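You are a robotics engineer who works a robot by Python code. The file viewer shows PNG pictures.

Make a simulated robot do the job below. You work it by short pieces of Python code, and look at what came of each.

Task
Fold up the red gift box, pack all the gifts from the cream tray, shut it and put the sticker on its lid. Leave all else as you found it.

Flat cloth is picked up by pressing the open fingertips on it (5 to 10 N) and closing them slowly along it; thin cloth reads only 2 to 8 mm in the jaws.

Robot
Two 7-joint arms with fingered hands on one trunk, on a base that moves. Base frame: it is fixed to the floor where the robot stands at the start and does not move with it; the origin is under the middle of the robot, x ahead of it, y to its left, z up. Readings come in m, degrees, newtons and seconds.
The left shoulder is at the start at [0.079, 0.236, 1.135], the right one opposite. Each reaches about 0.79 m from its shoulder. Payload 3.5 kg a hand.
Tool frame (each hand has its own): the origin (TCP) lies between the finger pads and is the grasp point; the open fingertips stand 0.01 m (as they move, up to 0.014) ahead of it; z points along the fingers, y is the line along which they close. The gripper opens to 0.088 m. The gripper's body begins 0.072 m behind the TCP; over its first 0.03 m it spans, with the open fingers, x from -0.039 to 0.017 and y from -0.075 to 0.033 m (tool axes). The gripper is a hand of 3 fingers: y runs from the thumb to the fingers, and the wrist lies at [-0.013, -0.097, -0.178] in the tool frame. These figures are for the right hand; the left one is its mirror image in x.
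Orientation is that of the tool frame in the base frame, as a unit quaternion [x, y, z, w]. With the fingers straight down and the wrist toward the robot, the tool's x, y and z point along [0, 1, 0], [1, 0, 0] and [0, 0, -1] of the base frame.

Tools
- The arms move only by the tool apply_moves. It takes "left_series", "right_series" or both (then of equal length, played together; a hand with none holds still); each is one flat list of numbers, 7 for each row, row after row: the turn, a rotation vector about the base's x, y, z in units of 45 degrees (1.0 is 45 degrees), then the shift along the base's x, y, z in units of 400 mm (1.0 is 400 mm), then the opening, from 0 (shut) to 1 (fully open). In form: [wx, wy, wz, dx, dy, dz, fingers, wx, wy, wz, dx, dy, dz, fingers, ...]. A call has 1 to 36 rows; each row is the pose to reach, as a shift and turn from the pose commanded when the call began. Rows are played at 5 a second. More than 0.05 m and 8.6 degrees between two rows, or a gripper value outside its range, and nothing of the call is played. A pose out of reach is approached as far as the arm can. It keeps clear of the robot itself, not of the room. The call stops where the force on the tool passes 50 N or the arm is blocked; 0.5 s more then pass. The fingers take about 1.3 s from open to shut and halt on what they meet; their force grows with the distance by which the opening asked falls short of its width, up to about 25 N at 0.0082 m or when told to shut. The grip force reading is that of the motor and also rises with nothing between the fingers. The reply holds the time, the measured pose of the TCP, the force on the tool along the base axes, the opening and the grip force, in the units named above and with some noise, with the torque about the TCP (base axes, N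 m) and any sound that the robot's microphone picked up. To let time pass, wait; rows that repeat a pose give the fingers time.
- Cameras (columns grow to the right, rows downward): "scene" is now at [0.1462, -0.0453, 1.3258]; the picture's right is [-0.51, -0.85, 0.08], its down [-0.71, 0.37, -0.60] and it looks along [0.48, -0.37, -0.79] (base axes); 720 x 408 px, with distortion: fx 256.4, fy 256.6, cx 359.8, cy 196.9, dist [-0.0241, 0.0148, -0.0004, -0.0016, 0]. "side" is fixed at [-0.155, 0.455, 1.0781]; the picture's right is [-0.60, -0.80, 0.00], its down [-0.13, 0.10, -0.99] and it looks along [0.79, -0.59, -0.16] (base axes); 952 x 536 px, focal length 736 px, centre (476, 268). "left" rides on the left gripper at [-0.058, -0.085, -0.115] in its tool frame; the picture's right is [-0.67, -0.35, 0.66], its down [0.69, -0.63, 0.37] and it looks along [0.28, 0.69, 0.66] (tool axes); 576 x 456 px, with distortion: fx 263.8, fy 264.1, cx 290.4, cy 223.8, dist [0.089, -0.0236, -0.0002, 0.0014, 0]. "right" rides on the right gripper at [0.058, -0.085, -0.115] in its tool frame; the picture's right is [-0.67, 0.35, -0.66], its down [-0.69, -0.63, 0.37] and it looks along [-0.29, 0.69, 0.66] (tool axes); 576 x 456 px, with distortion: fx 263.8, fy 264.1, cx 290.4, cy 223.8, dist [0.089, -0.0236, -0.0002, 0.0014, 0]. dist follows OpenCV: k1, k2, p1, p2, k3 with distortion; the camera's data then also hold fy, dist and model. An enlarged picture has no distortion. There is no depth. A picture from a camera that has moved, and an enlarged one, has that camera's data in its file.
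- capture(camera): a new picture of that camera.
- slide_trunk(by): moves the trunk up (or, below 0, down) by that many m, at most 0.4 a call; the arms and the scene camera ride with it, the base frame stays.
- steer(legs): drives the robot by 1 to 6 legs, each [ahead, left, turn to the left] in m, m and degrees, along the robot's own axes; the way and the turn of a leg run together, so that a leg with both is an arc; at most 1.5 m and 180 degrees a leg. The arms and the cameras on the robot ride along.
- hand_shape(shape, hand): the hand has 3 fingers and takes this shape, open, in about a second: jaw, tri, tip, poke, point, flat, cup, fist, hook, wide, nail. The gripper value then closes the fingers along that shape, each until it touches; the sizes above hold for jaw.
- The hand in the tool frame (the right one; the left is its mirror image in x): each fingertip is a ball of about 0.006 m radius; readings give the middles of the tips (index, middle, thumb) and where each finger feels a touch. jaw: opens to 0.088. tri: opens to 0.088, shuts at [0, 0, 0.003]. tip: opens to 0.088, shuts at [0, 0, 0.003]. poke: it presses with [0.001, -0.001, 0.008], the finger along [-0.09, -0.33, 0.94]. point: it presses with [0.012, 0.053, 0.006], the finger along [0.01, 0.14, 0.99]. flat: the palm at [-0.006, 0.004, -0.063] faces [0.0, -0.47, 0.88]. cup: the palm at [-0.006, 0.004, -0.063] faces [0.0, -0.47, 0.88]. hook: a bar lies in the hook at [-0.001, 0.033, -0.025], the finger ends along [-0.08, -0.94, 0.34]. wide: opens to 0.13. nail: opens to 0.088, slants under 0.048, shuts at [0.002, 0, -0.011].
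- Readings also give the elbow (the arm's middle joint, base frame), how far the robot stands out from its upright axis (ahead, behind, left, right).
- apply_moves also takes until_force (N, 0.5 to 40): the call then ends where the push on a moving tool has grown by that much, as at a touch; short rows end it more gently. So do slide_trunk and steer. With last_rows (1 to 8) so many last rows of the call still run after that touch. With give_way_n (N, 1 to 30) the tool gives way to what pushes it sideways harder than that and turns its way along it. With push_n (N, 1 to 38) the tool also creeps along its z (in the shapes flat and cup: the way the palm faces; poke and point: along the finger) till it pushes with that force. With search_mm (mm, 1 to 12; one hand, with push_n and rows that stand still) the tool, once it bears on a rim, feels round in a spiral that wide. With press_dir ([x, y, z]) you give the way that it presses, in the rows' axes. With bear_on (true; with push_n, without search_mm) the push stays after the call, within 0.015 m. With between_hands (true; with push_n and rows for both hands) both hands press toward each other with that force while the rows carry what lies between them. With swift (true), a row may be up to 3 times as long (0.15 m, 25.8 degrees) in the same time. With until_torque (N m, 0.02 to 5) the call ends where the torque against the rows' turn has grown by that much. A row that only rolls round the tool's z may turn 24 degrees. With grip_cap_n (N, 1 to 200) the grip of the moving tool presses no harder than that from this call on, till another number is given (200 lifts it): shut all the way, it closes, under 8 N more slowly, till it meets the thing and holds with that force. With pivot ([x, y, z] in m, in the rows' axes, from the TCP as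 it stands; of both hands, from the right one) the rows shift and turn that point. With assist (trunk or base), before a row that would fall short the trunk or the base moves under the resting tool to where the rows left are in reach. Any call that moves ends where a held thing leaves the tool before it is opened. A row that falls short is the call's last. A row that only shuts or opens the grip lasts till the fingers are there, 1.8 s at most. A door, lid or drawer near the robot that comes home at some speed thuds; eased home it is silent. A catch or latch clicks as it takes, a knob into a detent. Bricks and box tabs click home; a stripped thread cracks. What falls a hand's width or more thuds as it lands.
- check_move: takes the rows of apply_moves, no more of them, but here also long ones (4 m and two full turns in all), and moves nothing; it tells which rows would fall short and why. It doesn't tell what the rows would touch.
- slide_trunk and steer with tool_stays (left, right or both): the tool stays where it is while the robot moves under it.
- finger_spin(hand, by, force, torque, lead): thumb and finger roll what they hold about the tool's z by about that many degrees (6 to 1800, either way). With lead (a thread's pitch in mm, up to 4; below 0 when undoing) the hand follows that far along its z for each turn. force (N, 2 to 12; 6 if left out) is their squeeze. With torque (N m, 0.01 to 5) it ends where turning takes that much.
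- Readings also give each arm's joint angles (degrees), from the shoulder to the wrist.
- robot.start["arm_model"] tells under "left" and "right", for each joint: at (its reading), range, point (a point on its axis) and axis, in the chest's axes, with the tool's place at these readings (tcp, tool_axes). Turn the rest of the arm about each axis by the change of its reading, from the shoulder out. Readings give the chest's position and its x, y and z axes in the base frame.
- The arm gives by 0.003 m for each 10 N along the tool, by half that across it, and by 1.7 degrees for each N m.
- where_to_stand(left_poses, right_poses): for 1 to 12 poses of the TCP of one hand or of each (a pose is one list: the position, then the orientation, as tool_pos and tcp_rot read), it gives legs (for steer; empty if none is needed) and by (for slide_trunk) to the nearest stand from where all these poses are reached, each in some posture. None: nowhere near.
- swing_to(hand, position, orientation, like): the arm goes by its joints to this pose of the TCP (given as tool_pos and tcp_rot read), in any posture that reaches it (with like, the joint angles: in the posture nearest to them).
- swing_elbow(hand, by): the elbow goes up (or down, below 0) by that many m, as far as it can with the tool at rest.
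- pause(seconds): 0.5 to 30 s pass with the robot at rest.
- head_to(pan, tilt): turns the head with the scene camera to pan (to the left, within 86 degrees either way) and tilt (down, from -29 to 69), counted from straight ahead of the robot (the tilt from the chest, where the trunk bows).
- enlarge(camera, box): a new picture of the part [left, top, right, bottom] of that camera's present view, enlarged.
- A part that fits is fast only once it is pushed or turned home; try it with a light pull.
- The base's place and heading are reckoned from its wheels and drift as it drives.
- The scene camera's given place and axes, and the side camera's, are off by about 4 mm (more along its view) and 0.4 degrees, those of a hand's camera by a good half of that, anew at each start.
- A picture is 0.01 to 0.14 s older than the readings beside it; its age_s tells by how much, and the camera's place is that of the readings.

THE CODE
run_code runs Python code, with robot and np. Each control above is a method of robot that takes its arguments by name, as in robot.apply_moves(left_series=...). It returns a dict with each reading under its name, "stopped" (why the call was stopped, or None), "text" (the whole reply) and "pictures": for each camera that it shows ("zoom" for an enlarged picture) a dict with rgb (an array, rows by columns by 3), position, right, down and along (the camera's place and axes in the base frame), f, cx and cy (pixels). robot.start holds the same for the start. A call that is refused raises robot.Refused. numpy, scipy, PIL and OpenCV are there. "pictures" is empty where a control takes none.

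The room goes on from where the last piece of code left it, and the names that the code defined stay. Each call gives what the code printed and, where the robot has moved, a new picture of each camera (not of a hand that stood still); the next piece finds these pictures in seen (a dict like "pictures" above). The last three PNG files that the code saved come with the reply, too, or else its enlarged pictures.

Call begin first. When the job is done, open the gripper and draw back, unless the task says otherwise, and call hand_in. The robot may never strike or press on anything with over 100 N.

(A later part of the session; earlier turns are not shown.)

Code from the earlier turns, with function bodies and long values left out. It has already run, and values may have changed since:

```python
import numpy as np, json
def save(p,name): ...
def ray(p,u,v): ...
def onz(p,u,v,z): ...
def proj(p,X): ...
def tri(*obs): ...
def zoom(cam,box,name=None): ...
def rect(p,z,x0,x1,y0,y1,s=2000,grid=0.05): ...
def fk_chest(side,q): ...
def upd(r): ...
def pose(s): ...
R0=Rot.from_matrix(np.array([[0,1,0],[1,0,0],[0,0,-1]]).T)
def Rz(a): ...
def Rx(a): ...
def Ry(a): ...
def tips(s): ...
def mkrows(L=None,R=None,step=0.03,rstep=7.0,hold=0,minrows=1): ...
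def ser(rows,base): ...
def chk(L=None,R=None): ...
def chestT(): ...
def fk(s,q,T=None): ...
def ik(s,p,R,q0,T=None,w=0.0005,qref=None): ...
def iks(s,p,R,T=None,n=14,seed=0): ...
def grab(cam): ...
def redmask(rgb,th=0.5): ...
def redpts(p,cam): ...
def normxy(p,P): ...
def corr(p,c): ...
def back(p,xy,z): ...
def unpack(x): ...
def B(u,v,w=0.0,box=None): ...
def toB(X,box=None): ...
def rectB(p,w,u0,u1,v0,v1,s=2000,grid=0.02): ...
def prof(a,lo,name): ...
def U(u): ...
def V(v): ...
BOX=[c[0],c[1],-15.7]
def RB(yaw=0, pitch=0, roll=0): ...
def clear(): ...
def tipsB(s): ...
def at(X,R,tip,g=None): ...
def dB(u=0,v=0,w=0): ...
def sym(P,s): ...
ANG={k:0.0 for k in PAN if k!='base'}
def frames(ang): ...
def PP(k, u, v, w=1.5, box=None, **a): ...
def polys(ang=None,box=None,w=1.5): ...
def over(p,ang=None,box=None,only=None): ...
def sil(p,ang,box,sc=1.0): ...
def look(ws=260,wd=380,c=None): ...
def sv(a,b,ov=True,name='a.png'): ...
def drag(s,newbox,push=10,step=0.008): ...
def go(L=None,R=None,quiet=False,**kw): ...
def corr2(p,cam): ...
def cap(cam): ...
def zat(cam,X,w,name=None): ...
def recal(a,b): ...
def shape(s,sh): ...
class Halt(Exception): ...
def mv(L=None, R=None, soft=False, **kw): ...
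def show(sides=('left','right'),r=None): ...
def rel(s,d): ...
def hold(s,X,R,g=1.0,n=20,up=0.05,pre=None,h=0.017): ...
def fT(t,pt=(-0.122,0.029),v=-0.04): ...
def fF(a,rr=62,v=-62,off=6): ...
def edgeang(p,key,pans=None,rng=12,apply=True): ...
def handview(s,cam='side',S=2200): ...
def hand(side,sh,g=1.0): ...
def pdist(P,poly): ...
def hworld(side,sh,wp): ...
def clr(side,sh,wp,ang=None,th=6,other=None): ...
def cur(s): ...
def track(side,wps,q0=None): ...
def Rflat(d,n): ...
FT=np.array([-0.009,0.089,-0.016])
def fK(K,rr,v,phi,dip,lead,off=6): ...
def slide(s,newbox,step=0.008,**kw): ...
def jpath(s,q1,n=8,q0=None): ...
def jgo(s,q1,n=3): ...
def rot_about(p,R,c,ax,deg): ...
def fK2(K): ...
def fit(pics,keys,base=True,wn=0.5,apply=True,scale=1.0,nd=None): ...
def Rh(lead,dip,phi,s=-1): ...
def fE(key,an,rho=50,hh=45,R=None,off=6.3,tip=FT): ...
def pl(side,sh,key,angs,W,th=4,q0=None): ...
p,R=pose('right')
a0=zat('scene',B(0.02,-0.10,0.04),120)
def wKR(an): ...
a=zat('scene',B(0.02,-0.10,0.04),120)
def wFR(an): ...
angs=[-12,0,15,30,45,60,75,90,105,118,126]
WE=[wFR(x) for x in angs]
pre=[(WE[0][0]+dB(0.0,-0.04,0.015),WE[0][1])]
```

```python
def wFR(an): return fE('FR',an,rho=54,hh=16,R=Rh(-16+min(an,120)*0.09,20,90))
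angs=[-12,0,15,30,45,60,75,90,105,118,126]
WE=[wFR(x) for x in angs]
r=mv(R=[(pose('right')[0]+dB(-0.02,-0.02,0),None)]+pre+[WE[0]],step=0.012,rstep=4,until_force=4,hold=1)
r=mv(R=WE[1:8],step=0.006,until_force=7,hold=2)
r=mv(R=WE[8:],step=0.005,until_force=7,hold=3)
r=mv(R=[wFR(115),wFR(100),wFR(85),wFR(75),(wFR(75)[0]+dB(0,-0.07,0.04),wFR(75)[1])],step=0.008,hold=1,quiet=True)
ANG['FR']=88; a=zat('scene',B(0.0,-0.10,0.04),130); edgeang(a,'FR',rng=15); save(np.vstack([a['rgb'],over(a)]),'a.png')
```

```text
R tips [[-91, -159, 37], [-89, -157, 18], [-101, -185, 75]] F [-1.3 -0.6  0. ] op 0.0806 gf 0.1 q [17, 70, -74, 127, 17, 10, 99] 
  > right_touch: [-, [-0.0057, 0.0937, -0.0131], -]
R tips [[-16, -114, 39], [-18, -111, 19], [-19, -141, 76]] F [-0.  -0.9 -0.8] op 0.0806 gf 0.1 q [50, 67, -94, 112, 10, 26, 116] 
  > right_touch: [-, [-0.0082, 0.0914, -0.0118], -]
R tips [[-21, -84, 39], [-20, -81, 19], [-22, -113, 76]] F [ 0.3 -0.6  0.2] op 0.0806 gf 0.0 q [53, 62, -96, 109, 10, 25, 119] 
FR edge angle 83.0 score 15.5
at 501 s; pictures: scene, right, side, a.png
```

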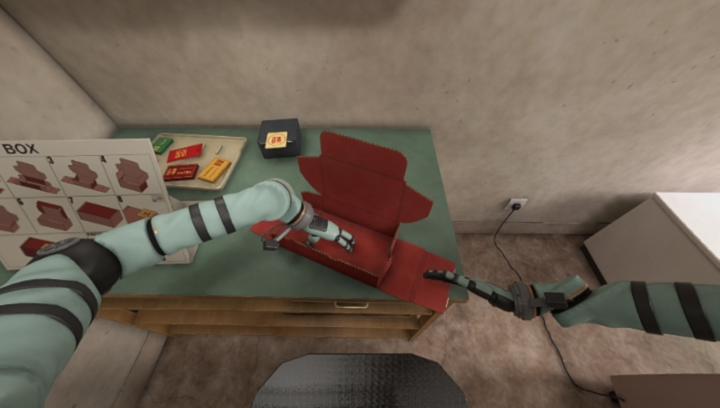

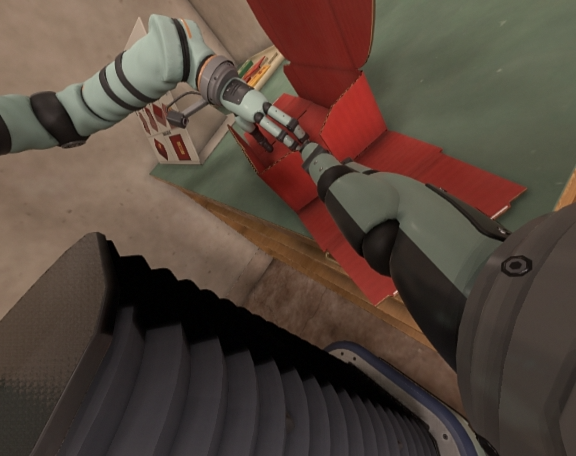

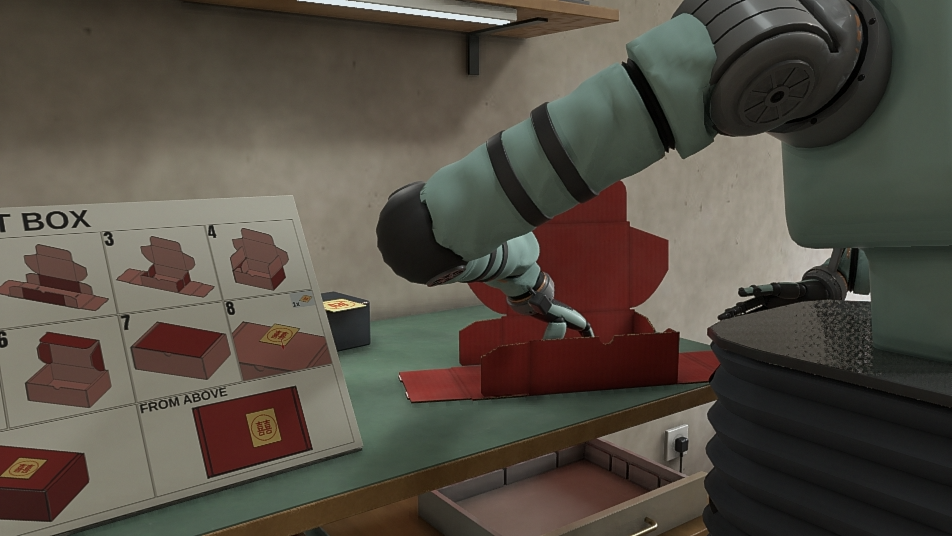

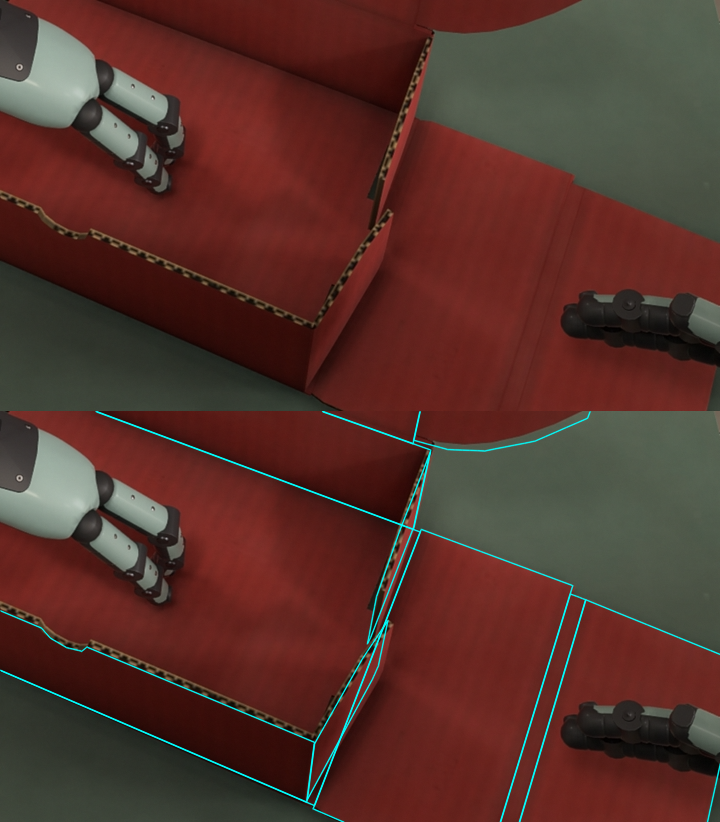

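```python
r=mv(R=[wFR(x) for x in (76,90,105,118,126,131.5)],step=0.006,until_force=7,hold=3,quiet=True)
r=mv(R=[wFR(115),wFR(100),wFR(85),wFR(75),(wFR(75)[0]+dB(0,-0.10,0.05),wFR(75)[1])],step=0.008,hold=1,quiet=True)
r=mv(L=rel('left',[0,0,0.02]),step=0.01,quiet=True)
hold('left',B(-0.008,0.056),RB(-75),g=0.5,n=22,up=0.025)
ANG['FR']=88; a,b=look(300,480,B(0.0,0,0.08)); fit([a,b],['K','lid']); recal(a,b)
a1=zat('scene',B(0.0,-0.10,0.04),130); edgeang(a1,'FR',rng=12); edgeang(a1,'KR',rng=8); edgeang(a1,'F',rng=8)
IT=np.array([0.0104,0.0803,-0.0203])
def fS(S,be,u,dip,lead=0,vf=240,s=-1,phi=90,off=0):
    n_='R' if s<0 else 'L'; an={'S'+n_:S,'M'+n_:be/2,'I'+n_:be/2}
    X=PP('I'+n_,u,s*vf,-6-off,**an); nrm=(PP('I'+n_,u,s*vf,4-off,**an)-X)/0.01
    R=Rh(lead,dip,phi,s); it=IT*[-s,1,1]; ft=FT*[-s,1,1]
    e=R.apply(ft-it)@nrm; f=np.clip((S+be-40)/60,0,1)
    p=X-R.apply(it+(ft-it)*f); deep=max((p+R.apply(it)-X)@nrm,(p+R.apply(ft)-X)@nrm)
    return (p-nrm*deep,R,1.0),an
planS=[(0,0,-56,3,0,285,-1,90,3),(0,0,-56,3,0,246,-1,90,3),(8,8,-56,3,0,246),(20,16,-54,5,0,243),(35,22,-48,10,0,240),(55,26,-40,15,0,238),(75,28,-30,20,0,238),(90,30,-25,22,0,238),(90,50,-20,25,0,238),(90,70,-20,30,0,238),(90,90,-20,35,0,238),(90,110,-20,42,0,238)]
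WS,AS=zip(*[fS(*x) for x in planS]); WS=list(WS)
def tabx(y): return 0.440+(y+0.004)*0.0255
pl('right','flat','SR',list(AS),WS)
print([round(min(0.4265-(w[0]+w[1].apply(FT))[0]+0.0255*((w[0]+w[1].apply(FT))[1]+0.553),9),3) for w in WS[:4]])
save(over(a1),'a.png')
```

```text
> left_touch: [[-0.008, 0.0294, 0.0101], [0.0068, 0.0267, 0.01], [-0.0029, -0.0331, 0.01]]
L tips [[-6, 28, 9], [8, 30, 9], [-16, 84, 8]] F [-2.5  2.3 22.6] op 0.0439 gf 0.0 q [54, 44, -61, 90, 111, -66, -39] clr 0.13
box [  0.5596  -0.2833 -23.95  ] {'K': 88.0, 'lid': -2.8}
box [  0.5606  -0.2824 -24.15  ] {}
box [  0.5575  -0.2818 -23.9   ] {}
FR edge angle 89.5 score 17.6
KR edge angle 88.5 score 20.7
F edge angle 89.5 score 12.4
{'SR': 0, 'MR': 0.0, 'IR': 0.0} [30, 66, -95, 80, -16, 85, 81]  
{'SR': 0, 'MR': 0.0, 'IR': 0.0} [32, 63, -94, 83, -12, 78, 85]  IR:idxM+2,idxD+3,idxT+3
{'SR': 8, 'MR': 4.0, 'IR': 4.0} [34, 68, -94, 91, -11, 75, 87]  IR:idxT+0,idxD+2,idxM+2
{'SR': 20, 'MR': 8.0, 'IR': 8.0} [37, 74, -94, 102, -8, 67, 93]  IR:idxT+0,idxD+3
{'SR': 35, 'MR': 11.0, 'IR': 11.0} [44, 81, -95, 113, -5, 55, 104]  IR:idxT+0
{'SR': 55, 'MR': 13.0, 'IR': 13.0} [54, 83, -96, 123, -3, 42, 119]  IR:midT+0,idxT+1
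{'SR': 75, 'MR': 14.0, 'IR': 14.0} [66, 80, -99, 126, -1, 31, 134]  IR:midT+0
{'SR': 90, 'MR': 15.0, 'IR': 15.0} [72, 74, -100, 125, 2, 26, 140]  IR:midT+0
{'SR': 90, 'MR': 25.0, 'IR': 25.0} [76, 70, -103, 122, 2, 23, 145]  IR:midT+0
{'SR': 90, 'MR': 35.0, 'IR': 35.0} [82, 66, -108, 121, 3, 19, 151]  IR:midT+0
{'SR': 90, 'MR': 45.0, 'IR': 45.0} [87, 62, -113, 120, 5, 16, 156]  IR:midT+0,midD+3
{'SR': 90, 'MR': 55.0, 'IR': 55.0} [95, 57, -120, 118, 7, 14, 162]  IR:midT+0,midD+2,midM+3
[np.float64(0.031), np.float64(0.016), np.float64(0.015), np.float64(0.009)]
at 519 s; pictures: scene, right, left, side, a.png
```

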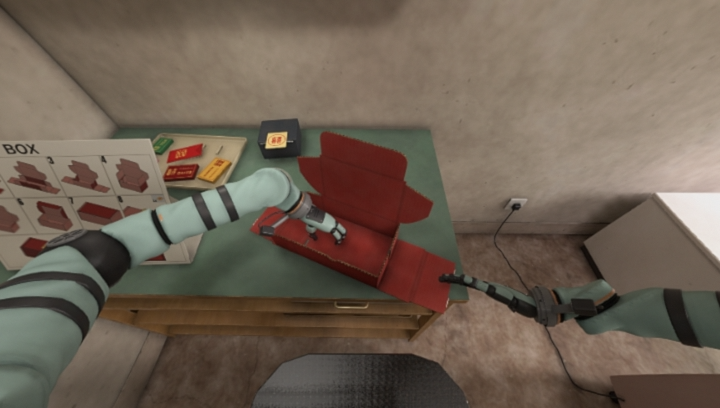

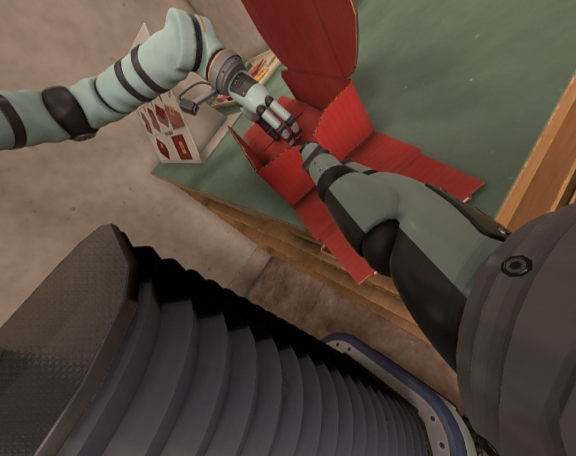

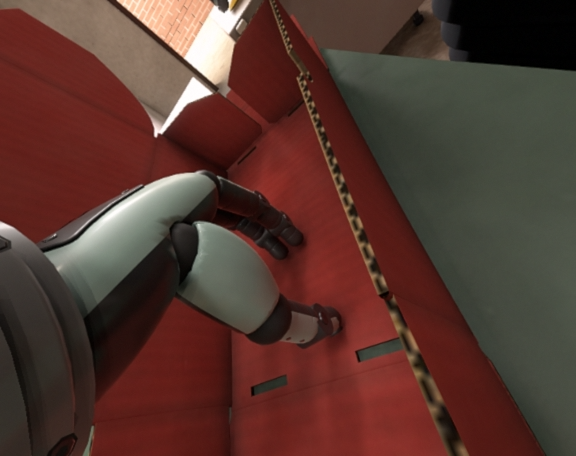

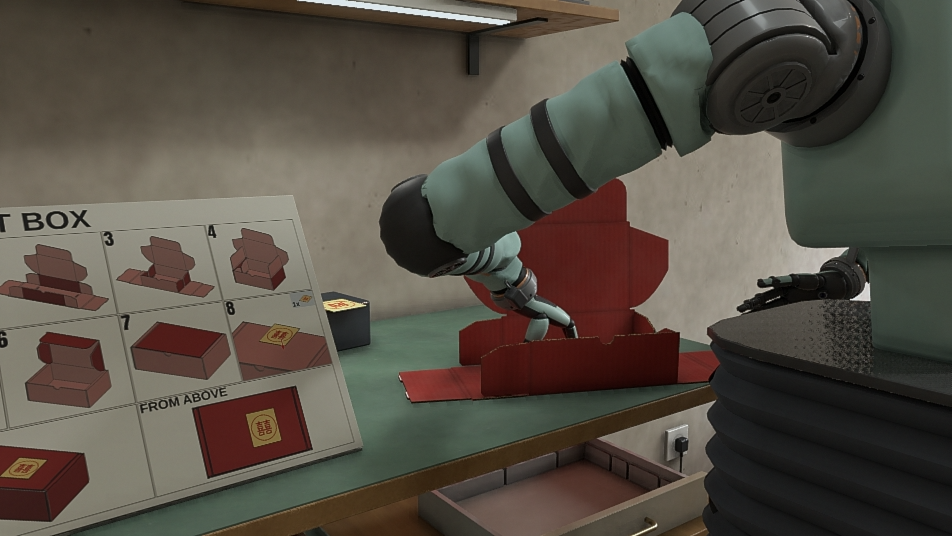

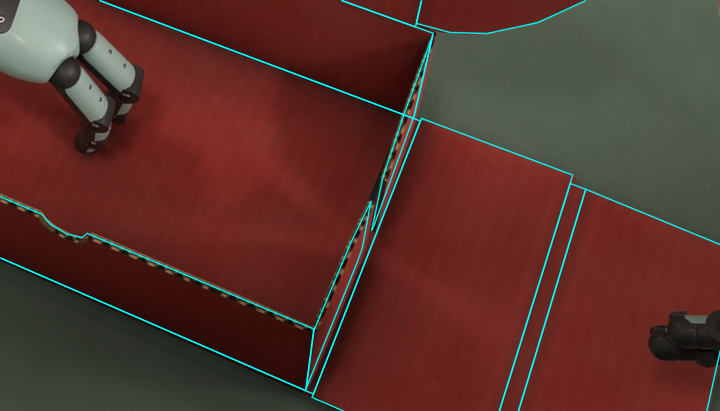

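```python
planS=[(0,0,-56,3,0,285,-1,90,4),(0,0,-56,3,0,246,-1,90,4),(8,8,-56,3,0,246),(20,16,-55,5,0,243),(35,22,-48,10,0,240),(55,26,-40,15,0,238,-1,95),(75,28,-30,20,0,238,-1,105),(90,30,-22,22,0,238,-1,112),(90,50,-15,25,0,238,-1,120),(90,70,-10,30,0,238,-1,125),(90,90,-10,36,0,238,-1,130),(90,110,-10,46,0,238,-1,130)]
WS,AS=zip(*[fS(*x) for x in planS]); WS=list(WS)
pl('right','flat','SR',list(AS)[8:],WS[8:])
r=mv(R=[(pose('right')[0]+dB(-0.02,-0.05,0),None),(WS[0][0]+dB(0,-0.01,0.06),WS[0][1])],step=0.015,rstep=4,until_force=4,quiet=True)
r=mv(R=WS[0],step=0.01,until_force=4,hold=1,quiet=True)
r=mv(R=WS[1],step=0.005,until_force=3,hold=1)
r=mv(R=WS[2:6],step=0.007,rstep=3,until_force=6,hold=2)
ANG.update(AS[5]); a,b=look(220,420,B(0.0,-0.08,0.07)); fit([a,b],['SR','MR','IR'],base=False); sv(a,b)
```

```text
{'SR': 90, 'MR': 25.0, 'IR': 25.0} [91, 68, -116, 124, 1, 14, 131]  IR:midT+0
{'SR': 90, 'MR': 35.0, 'IR': 35.0} [98, 62, -123, 122, 1, 12, 135]  IR:midT+0
{'SR': 90, 'MR': 45.0, 'IR': 45.0} [105, 55, -129, 120, 3, 10, 139]  IR:midT+0
{'SR': 90, 'MR': 55.0, 'IR': 55.0} [113, 45, -136, 117, 7, 13, 148]  IR:midT+0
R tips [[-57, -246, -11], [-57, -237, -29], [-55, -283, 16]] F [ 0.2 -0.5 -0.2] op 0.0806 gf 0.2 q [32, 63, -94, 84, -12, 78, 85] 
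  > right_touch: [[0.0131, 0.0892, -0.0217], -, -]
R tips [[-37, -170, 129], [-39, -166, 109], [-40, -202, 163]] F [ 0.3 -1.3 -0.1] op 0.0 gf 0.0 q [54, 84, -95, 123, -5, 40, 118] 
box [  0.5606  -0.2824 -24.15  ] {'SR': 60.5, 'MR': 15.1, 'IR': -0.7}
at 538 s; pictures: scene, right, side, a.png
```

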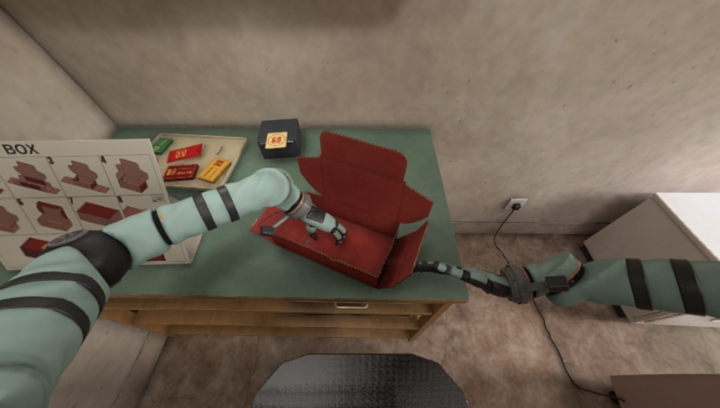

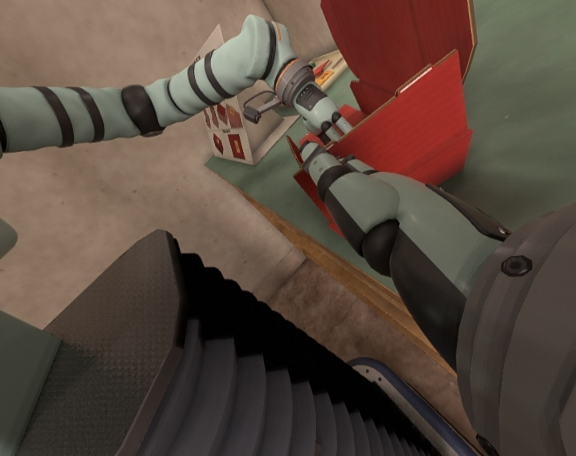

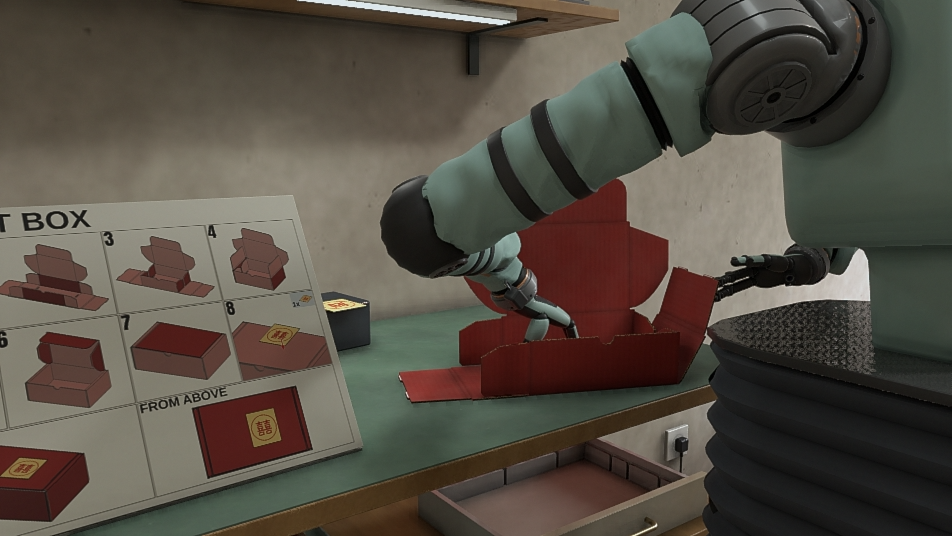

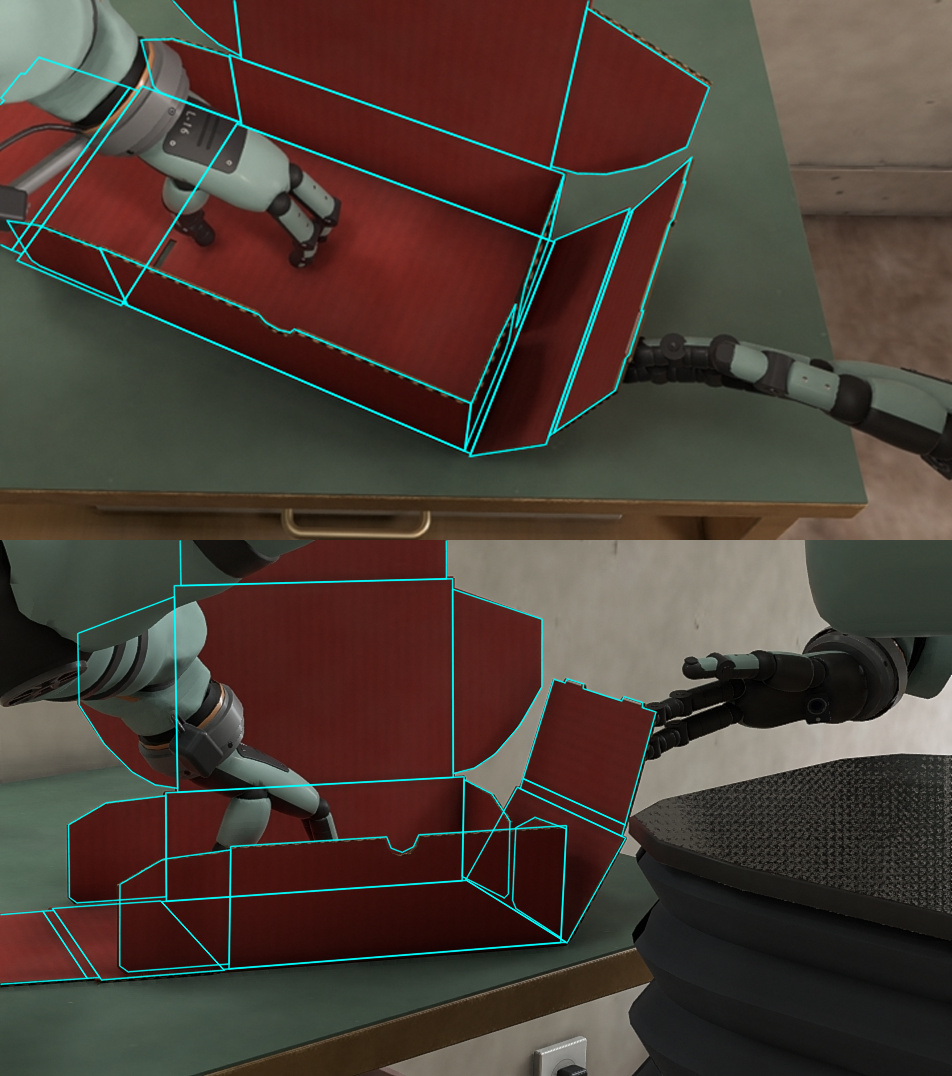

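```python
planS=[(75,18,-30,20,0,230,-1,105),(88,22,-22,22,0,232,-1,112),(90,45,-15,25,0,235,-1,120),(90,68,-10,30,0,237,-1,125),(90,90,-10,36,0,238,-1,130),(90,110,-10,46,0,238,-1,130)]
WS,AS=zip(*[fS(*x) for x in planS]); WS=list(WS)
r=mv(R=WS[:3],step=0.006,rstep=3,until_force=7,hold=2)
b0=zat('side',B(0.0,-0.08,0.07),300)
r=mv(R=WS[3:5],step=0.005,rstep=3,until_force=7,hold=3)
ANG.update(AS[4]); a,b=look(200,300,B(0.0,-0.08,0.07)); sv(a,b); save(b0,'b.png')
```

```text
> right_touch: [-, [-0.0121, 0.0992, -0.0211], -]
R tips [[-23, -80, 140], [-9, -77, 122], [-33, -106, 176]] F [ 0.1 -2.   1.2] op 0.0806 gf 0.0 q [87, 71, -112, 126, -14, 14, 144] 
  > right_touch: [-, [-0.0116, 0.0939, -0.0152], -]
R tips [[-22, -52, 106], [-10, -52, 88], [-34, -70, 146]] F [-0.9 -0.5  1.9] op 0.0806 gf 0.1 q [104, 56, -126, 121, -12, 9, 154]
at 545 s; pictures: scene, right, side, a.png, b.png
```

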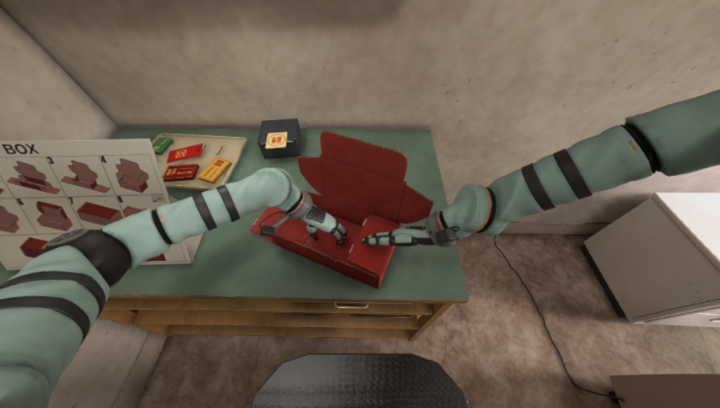

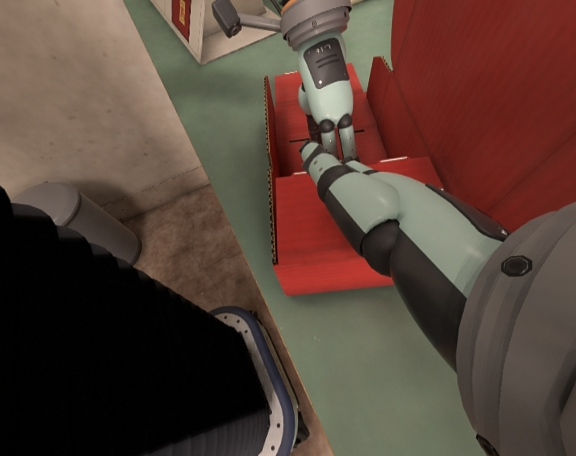

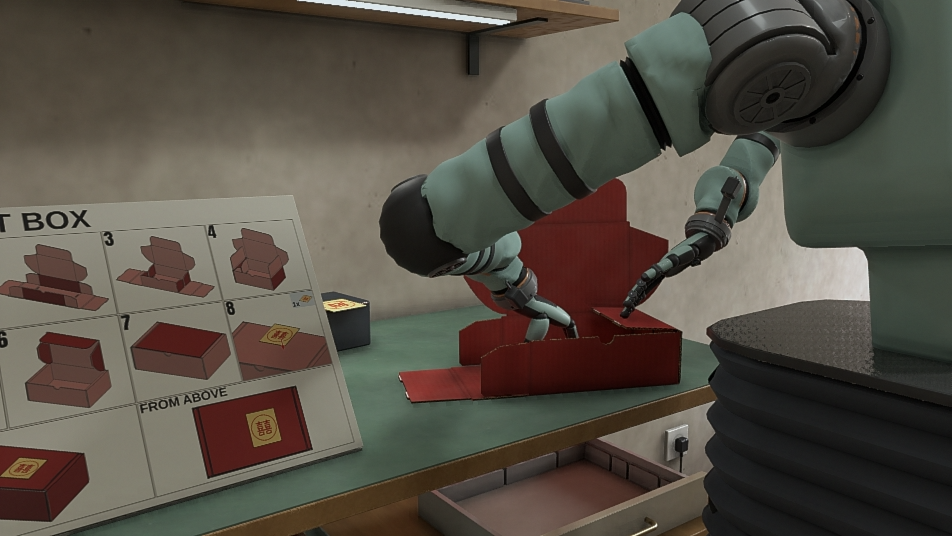

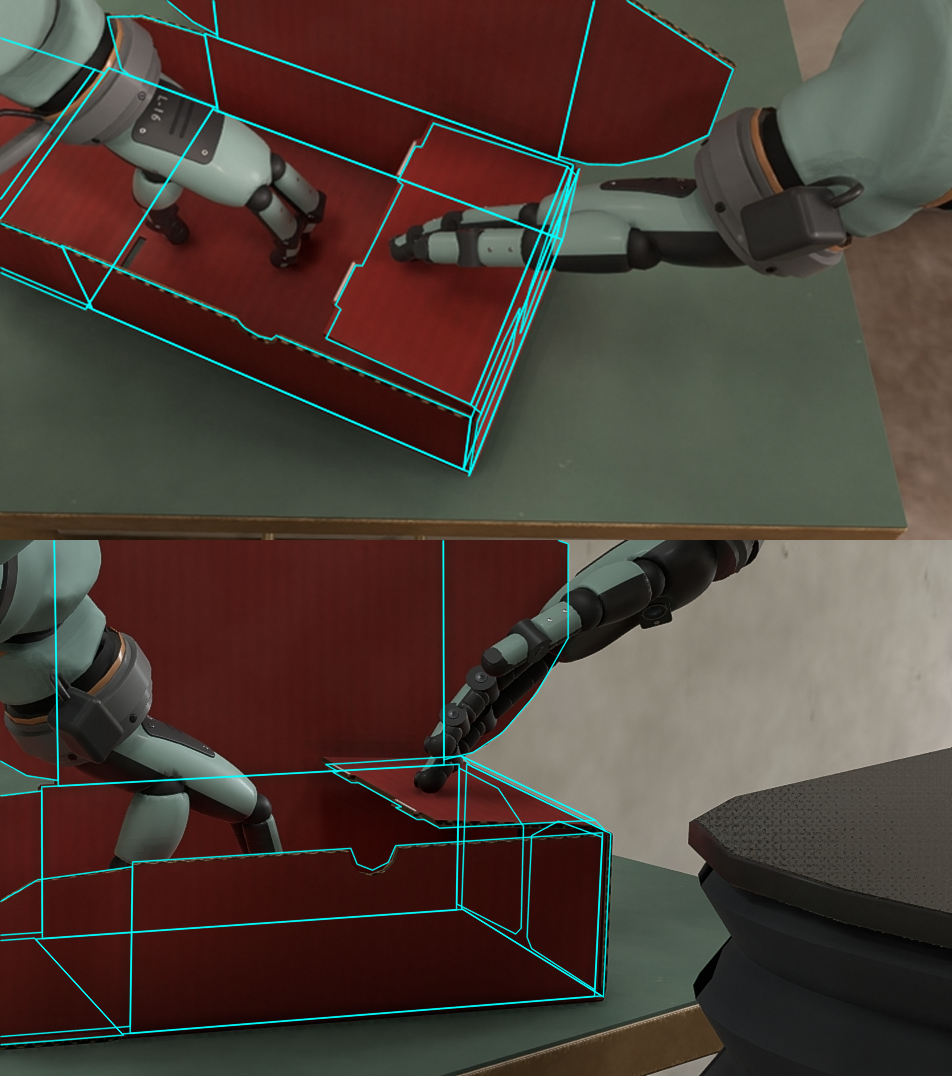

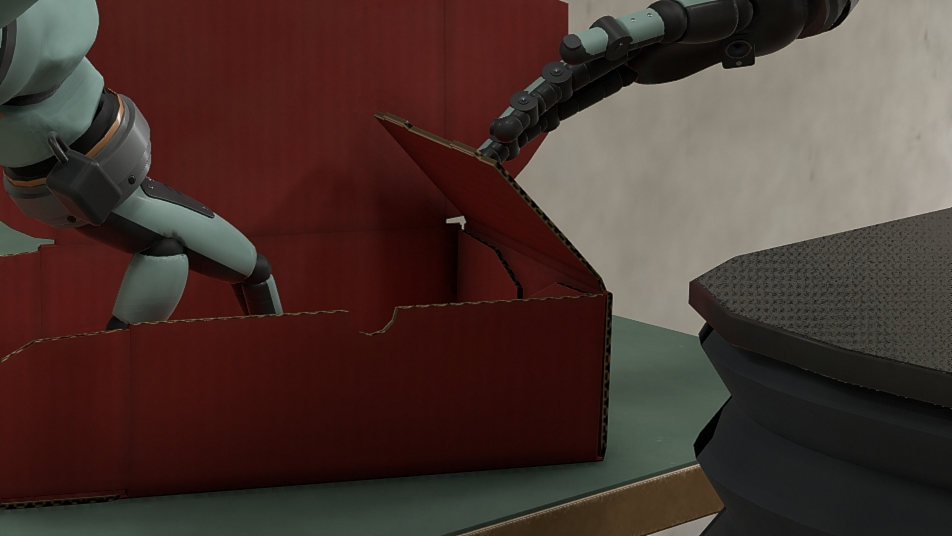

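```python
planS=[(90,100,-10,42,0,238,-1,130),(90,110,-10,47,0,238,-1,130),(90,118,-10,52,0,238,-1,130)]
WS2,AS2=zip(*[fS(*x) for x in planS]); WS2=list(WS2)
pl('right','flat','SR',list(AS2),WS2)
r=mv(R=WS2,step=0.004,rstep=3,until_force=7,hold=3)
b0=zat('scene',B(0.0,-0.08,0.07),160,'b.png')
back_=[WS2[1],WS2[0],WS[4],WS[3],WS[2],fS(80,35,-15,22,0,235,-1,115)[0],fS(65,30,-20,20,0,235,-1,110)[0],fS(50,25,-20,20,0,235,-1,110)[0]]
r=mv(R=back_,step=0.008,rstep=4,hold=2)
ANG.update(SR=58,MR=35,IR=25); a,b=look(220,400,B(0.0,-0.08,0.07)); fit([a,b],['SR','MR','IR'],base=False); sv(a,b)
```

```text
{'SR': 90, 'MR': 50.0, 'IR': 50.0} [109, 50, -130, 118, -9, 11, 159]  IR:midT+0
{'SR': 90, 'MR': 55.0, 'IR': 55.0} [112, 46, -133, 116, -7, 14, 163]  IR:midT+0
{'SR': 90, 'MR': 59.0, 'IR': 59.0} [115, 41, -136, 114, -5, 16, 167]  IR:midT+0,midD+4
  > right_touch: [-, [-0.0127, 0.0909, -0.0136], -]
R tips [[-20, -50, 79], [-11, -57, 61], [-30, -56, 123]] F [0.1 0.5 1.8] op 0.0806 gf 0.1 q [117, 40, -138, 116, 3, 15, 160] 
R tips [[-23, -180, 119], [-17, -177, 98], [-30, -208, 154]] F [-0.3 -0.7 -0.5] op 0.0806 gf 0.2 q [70, 85, -109, 124, -8, 34, 117] 
box [  0.5606  -0.2824 -24.15  ] {'SR': 66.8, 'MR': 35.8, 'IR': 41.8}
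at 555 s; pictures: scene, right, side, b.png, a.png
```

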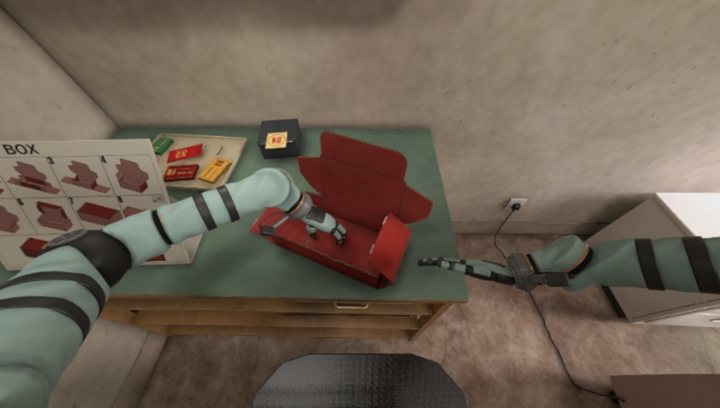

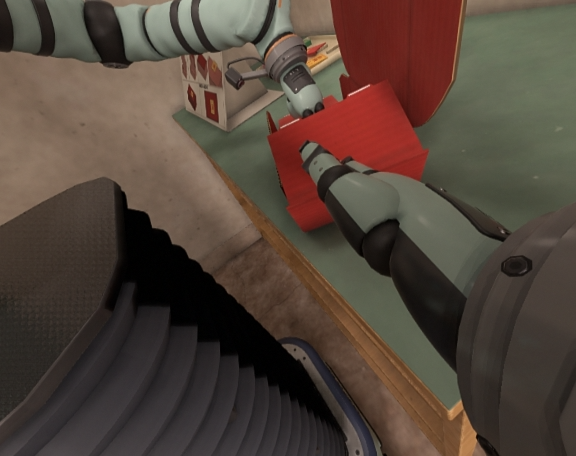

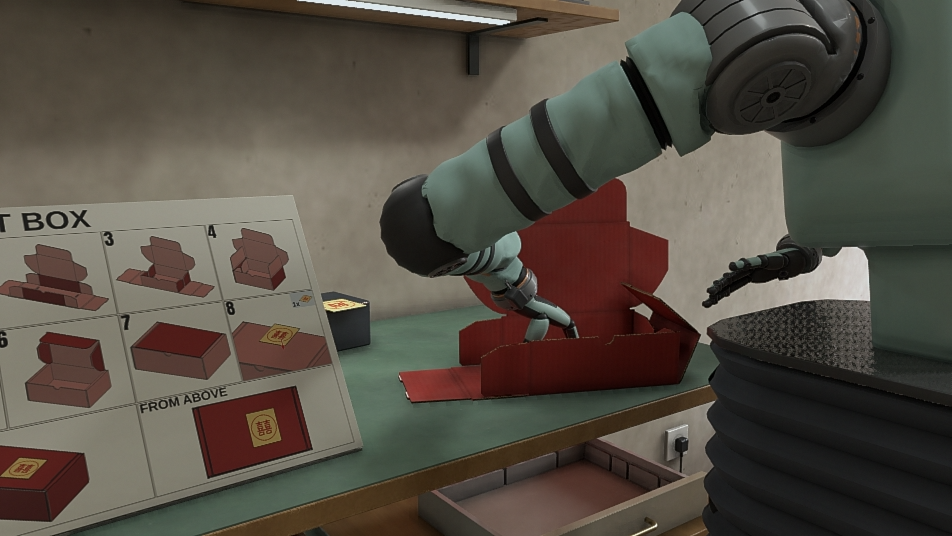

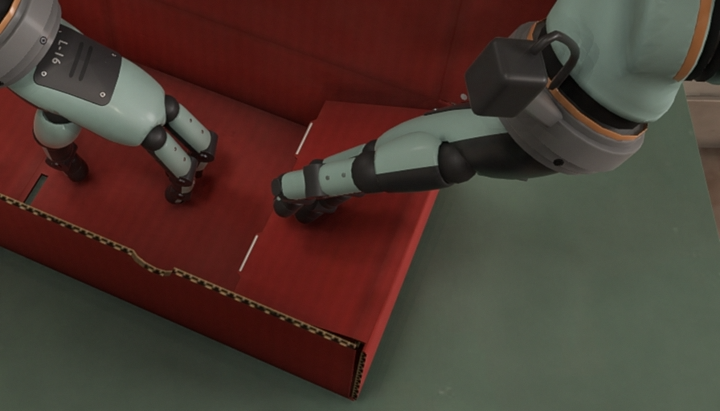

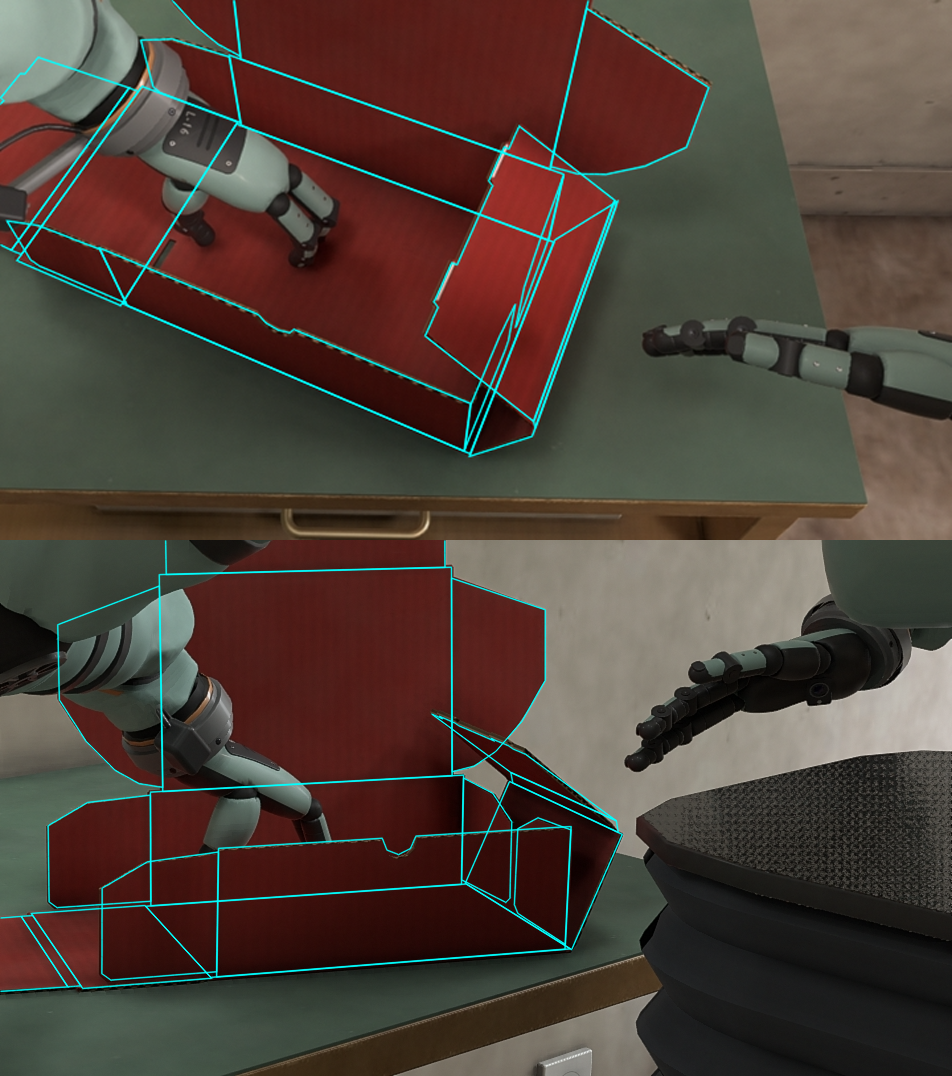

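```python
def fJ(S,be,rT,vf,s=-1,u=-3,oT=0,oF=0,m=None):
    n_='R' if s<0 else 'L'; m=be/2 if m is None else m; an={'S'+n_:S,'M'+n_:m,'I'+n_:be-m}
    T=toB(PP('S'+n_,u,s*(108.4+rT),-6-oT,**an)); F_=toB(PP('I'+n_,u,s*vf,-6-oF,**an))
    d=F_-T; L=np.linalg.norm(d); pitch=np.degrees(np.arctan2(d[2],-s*d[1]))
    R=Rz(BOX[2]-s*90)*Ry(-pitch)*R0
    c=B(*((T+F_)/2)); return (c-R.apply([0,0,0.002]),R,float(np.clip((L-0.012)/0.088,0,1))),an
planJ=[(67,77,58,240,-1,-3,14,14),(67,77,58,240,-1,-3,3,5),(78,80,58,240),(90,85,58,240),(90,100,55,240),(90,115,50,240),(90,130,44,240),(90,145,36,240),(90,160,29,240),(90,170,26,240),(90,180,24,240)]
WJ,AJ=zip(*[fJ(*x) for x in planJ]); WJ=list(WJ)
preJ=(WJ[0][0]+dB(0,-0.04,0.03),WJ[0][1],WJ[0][2])
print([round(w[2],2) for w in WJ])
pl('right','jaw','SR',[AJ[0]]+list(AJ),[preJ]+WJ,th=3)
chk(R=[(pose('right')[0]+dB(0,-0.04,0.03),),preJ]+WJ)
```

```text
[0.87, 0.73, 0.68, 0.67, 0.64, 0.6, 0.53, 0.43, 0.31, 0.22, 0.12]
{'SR': 67, 'MR': 38.5, 'IR': 38.5} [8, 59, -38, 115, -12, 36, 36]  
{'SR': 67, 'MR': 38.5, 'IR': 38.5} [13, 51, -43, 108, -14, 34, 35]  
{'SR': 67, 'MR': 38.5, 'IR': 38.5} [15, 51, -44, 108, -14, 31, 37]  
{'SR': 78, 'MR': 40.0, 'IR': 40.0} [31, 59, -59, 116, -5, 7, 50]  SR:thT+0 IR:idxT-1,midT+0
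{'SR': 90, 'MR': 42.5, 'IR': 42.5} [55, 61, -80, 120, 14, -14, 55]  SR:thT+0 IR:idxT-1,midT+0
{'SR': 90, 'MR': 50.0, 'IR': 50.0} [68, 59, -90, 120, 25, -21, 56]  SR:thT+0 IR:idxT-1,midT+0
{'SR': 90, 'MR': 57.5, 'IR': 57.5} [76, 56, -97, 119, 35, -26, 56]  SR:thT+0 IR:idxT-1,midT+0
{'SR': 90, 'MR': 65.0, 'IR': 65.0} [82, 53, -103, 117, 42, -29, 56]  SR:thT+0 IR:idxT-1,midT+0
{'SR': 90, 'MR': 72.5, 'IR': 72.5} [84, 51, -105, 116, 45, -30, 55]  SR:thT+0 IR:idxT-1,midT+0
{'SR': 90, 'MR': 80.0, 'IR': 80.0} [85, 50, -107, 115, 48, -31, 55]  SR:thT+1 IR:idxT-1,midT+0
{'SR': 90, 'MR': 85.0, 'IR': 85.0} [87, 48, -109, 115, 51, -32, 54]  SR:thT+1 IR:idxT+0,midT+0
{'SR': 90, 'MR': 90.0, 'IR': 90.0} [91, 46, -112, 114, 56, -33, 53]  SR:thT+1,thD+3 IR:idxT+0,midT+0,idxD+3
every row is in reach
right fingertips at the last pose, as now bent (base frame): [[0.541, -0.297, 0.795], [0.562, -0.299, 0.789], [0.507, -0.316, 0.818]]
at 555 s; pictures: scene, side
```

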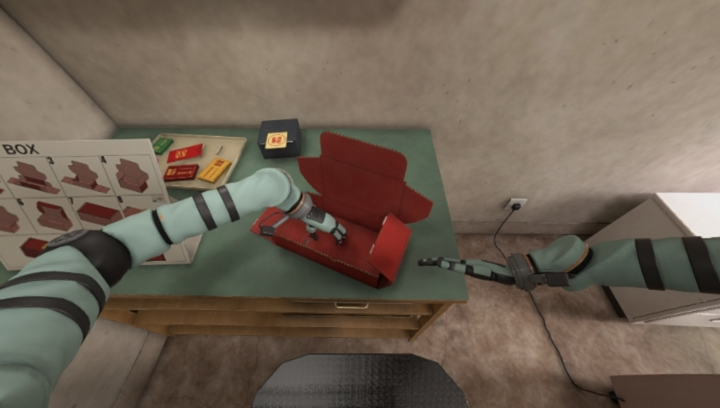

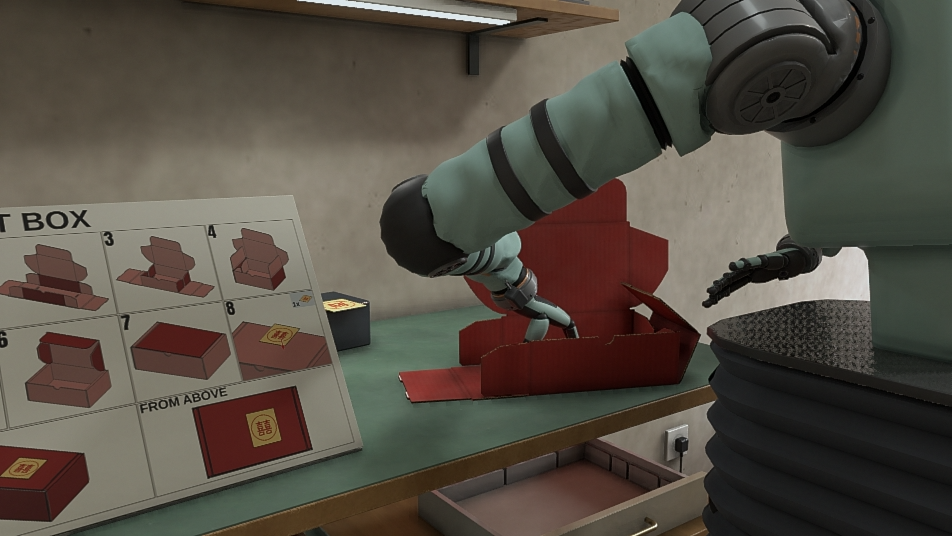

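```python
r=mv(R=(pose('right')[0]+dB(0,-0.04,0.03),),quiet=True)
shape('right','jaw')
r=go(R=[preJ,WJ[0]],step=0.015,rstep=5,quiet=True)
r=mv(R=WJ[1],step=0.005,until_force=4,hold=2)
r=mv(R=WJ[2:4],step=0.006,rstep=4,until_force=8,hold=2)
r=mv(R=WJ[4:6],step=0.006,rstep=4,until_force=8,hold=2)
r=mv(R=WJ[6:8],step=0.006,rstep=4,until_force=8,hold=3)
ANG.update(AJ[7]); a=zat('scene',B(0.0,-0.08,0.05),140); save(np.vstack([a['rgb'],over(a)]),'a.png')
```

```text
R tips [[-9, -103, 111], [6, -102, 114], [-4, -139, 53]] F [-0.4 -0.4  0.6] op 0.0596 gf 0.0 q [27, 59, -63, 110, 21, 34, 6] 
  > right_touch: [-, -, [0.0, -0.0319, 0.0053]]
R tips [[-6, -52, 91], [7, -52, 91], [-1, -118, 59]] F [-0.5 -1.2 -0.8] op 0.059 gf 0.0 q [45, 59, -68, 121, 42, -19, 24] 
  > right_touch: [[0.0049, 0.0273, 0.0086], -, [-0.0002, -0.0274, 0.0045]]
R tips [[-10, -54, 61], [4, -53, 62], [-4, -114, 52]] F [ 0.5 -2.3  2.7] op 0.0494 gf 0.8 q [57, 55, -74, 120, 55, -39, 32] 
  > right_touch: [[0.0055, 0.0183, 0.0059], -, [-0.0001, -0.0179, 0.0027]]
R tips [[-7, -70, 36], [7, -69, 37], [-2, -116, 37]] F [-0.2 -0.8  2.6] op 0.0337 gf 1.4 q [62, 52, -79, 117, 62, -47, 33]
at 570 s; pictures: scene, right, side, a.png
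```

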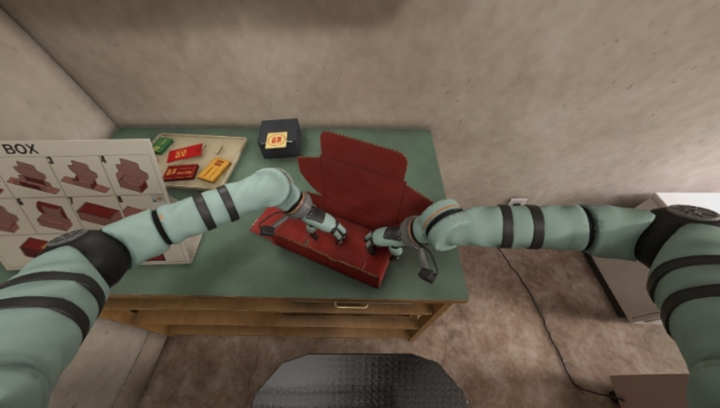

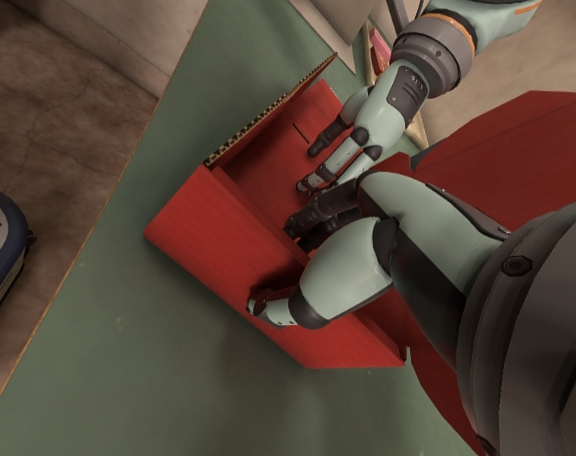

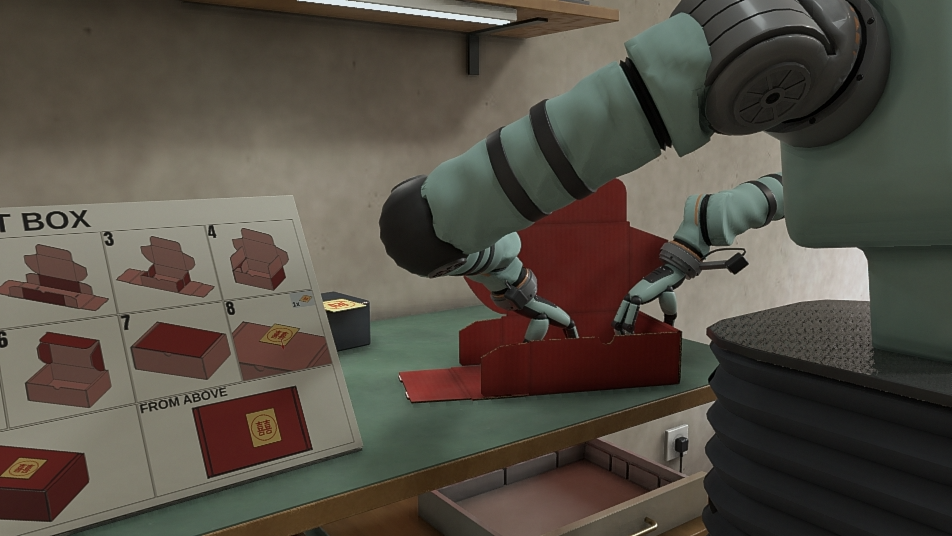

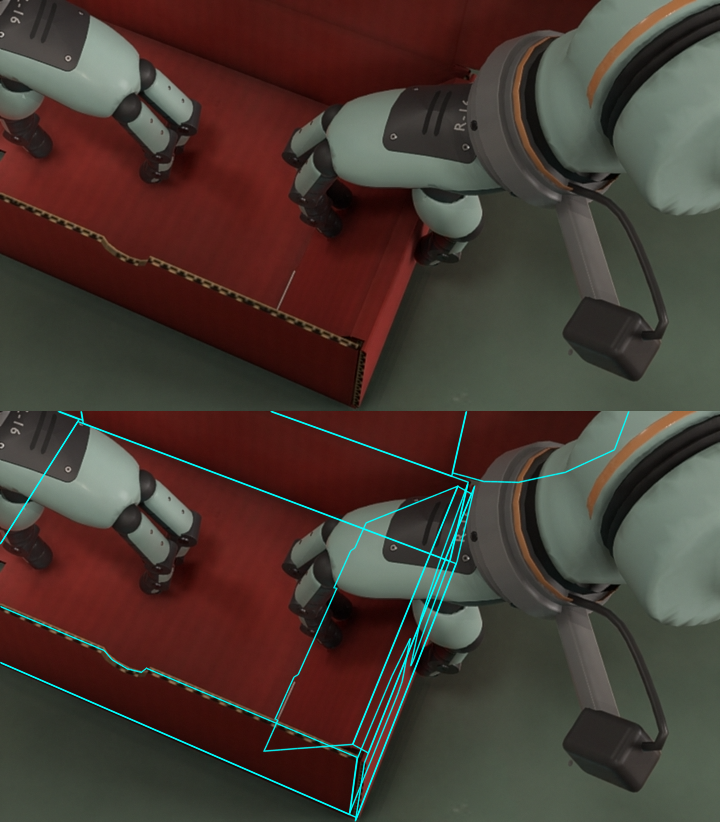

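```python
r=mv(R=WJ[8:],step=0.004,rstep=4,until_force=10,hold=4,grip_cap_n=20)
r=mv(R=(None,None,0.03),hold=5,grip_cap_n=20)
a=zat('scene',B(0.0,-0.08,0.05),140,'a.png')
```

```text
STOPPED: stopped in row 8 (right hand): the force on the tool changed by as much as was asked; the commanded 
  > right_touch: [[0.0057, 0.0142, 0.004], [-0.0091, 0.0143, 0.0045], [-0.0006, -0.0116, 0.0012]]
R tips [[-8, -81, 26], [6, -80, 27], [-3, -114, 31]] F [-0.6  0.6  2.7] op 0.0252 gf 17.2 q [66, 50, -82, 115, 67, -54, 35] 
Traceback (most recent call last):
  File "code69", line 2, in <module>
    r=mv(R=WJ[8:],step=0.004,rstep=4,until_force=10,hold=4,grip_cap_n=20)
  File "code29", line 9, in mv
    raise Halt(r.get('stopped') or 'out of reach')
Halt: stopped in row 8 (right hand): the force on the tool changed by as much as was asked; the commanded pose now lies on the row's line, as far along as the tool got
at 572 s; pictures: scene, right, side
```

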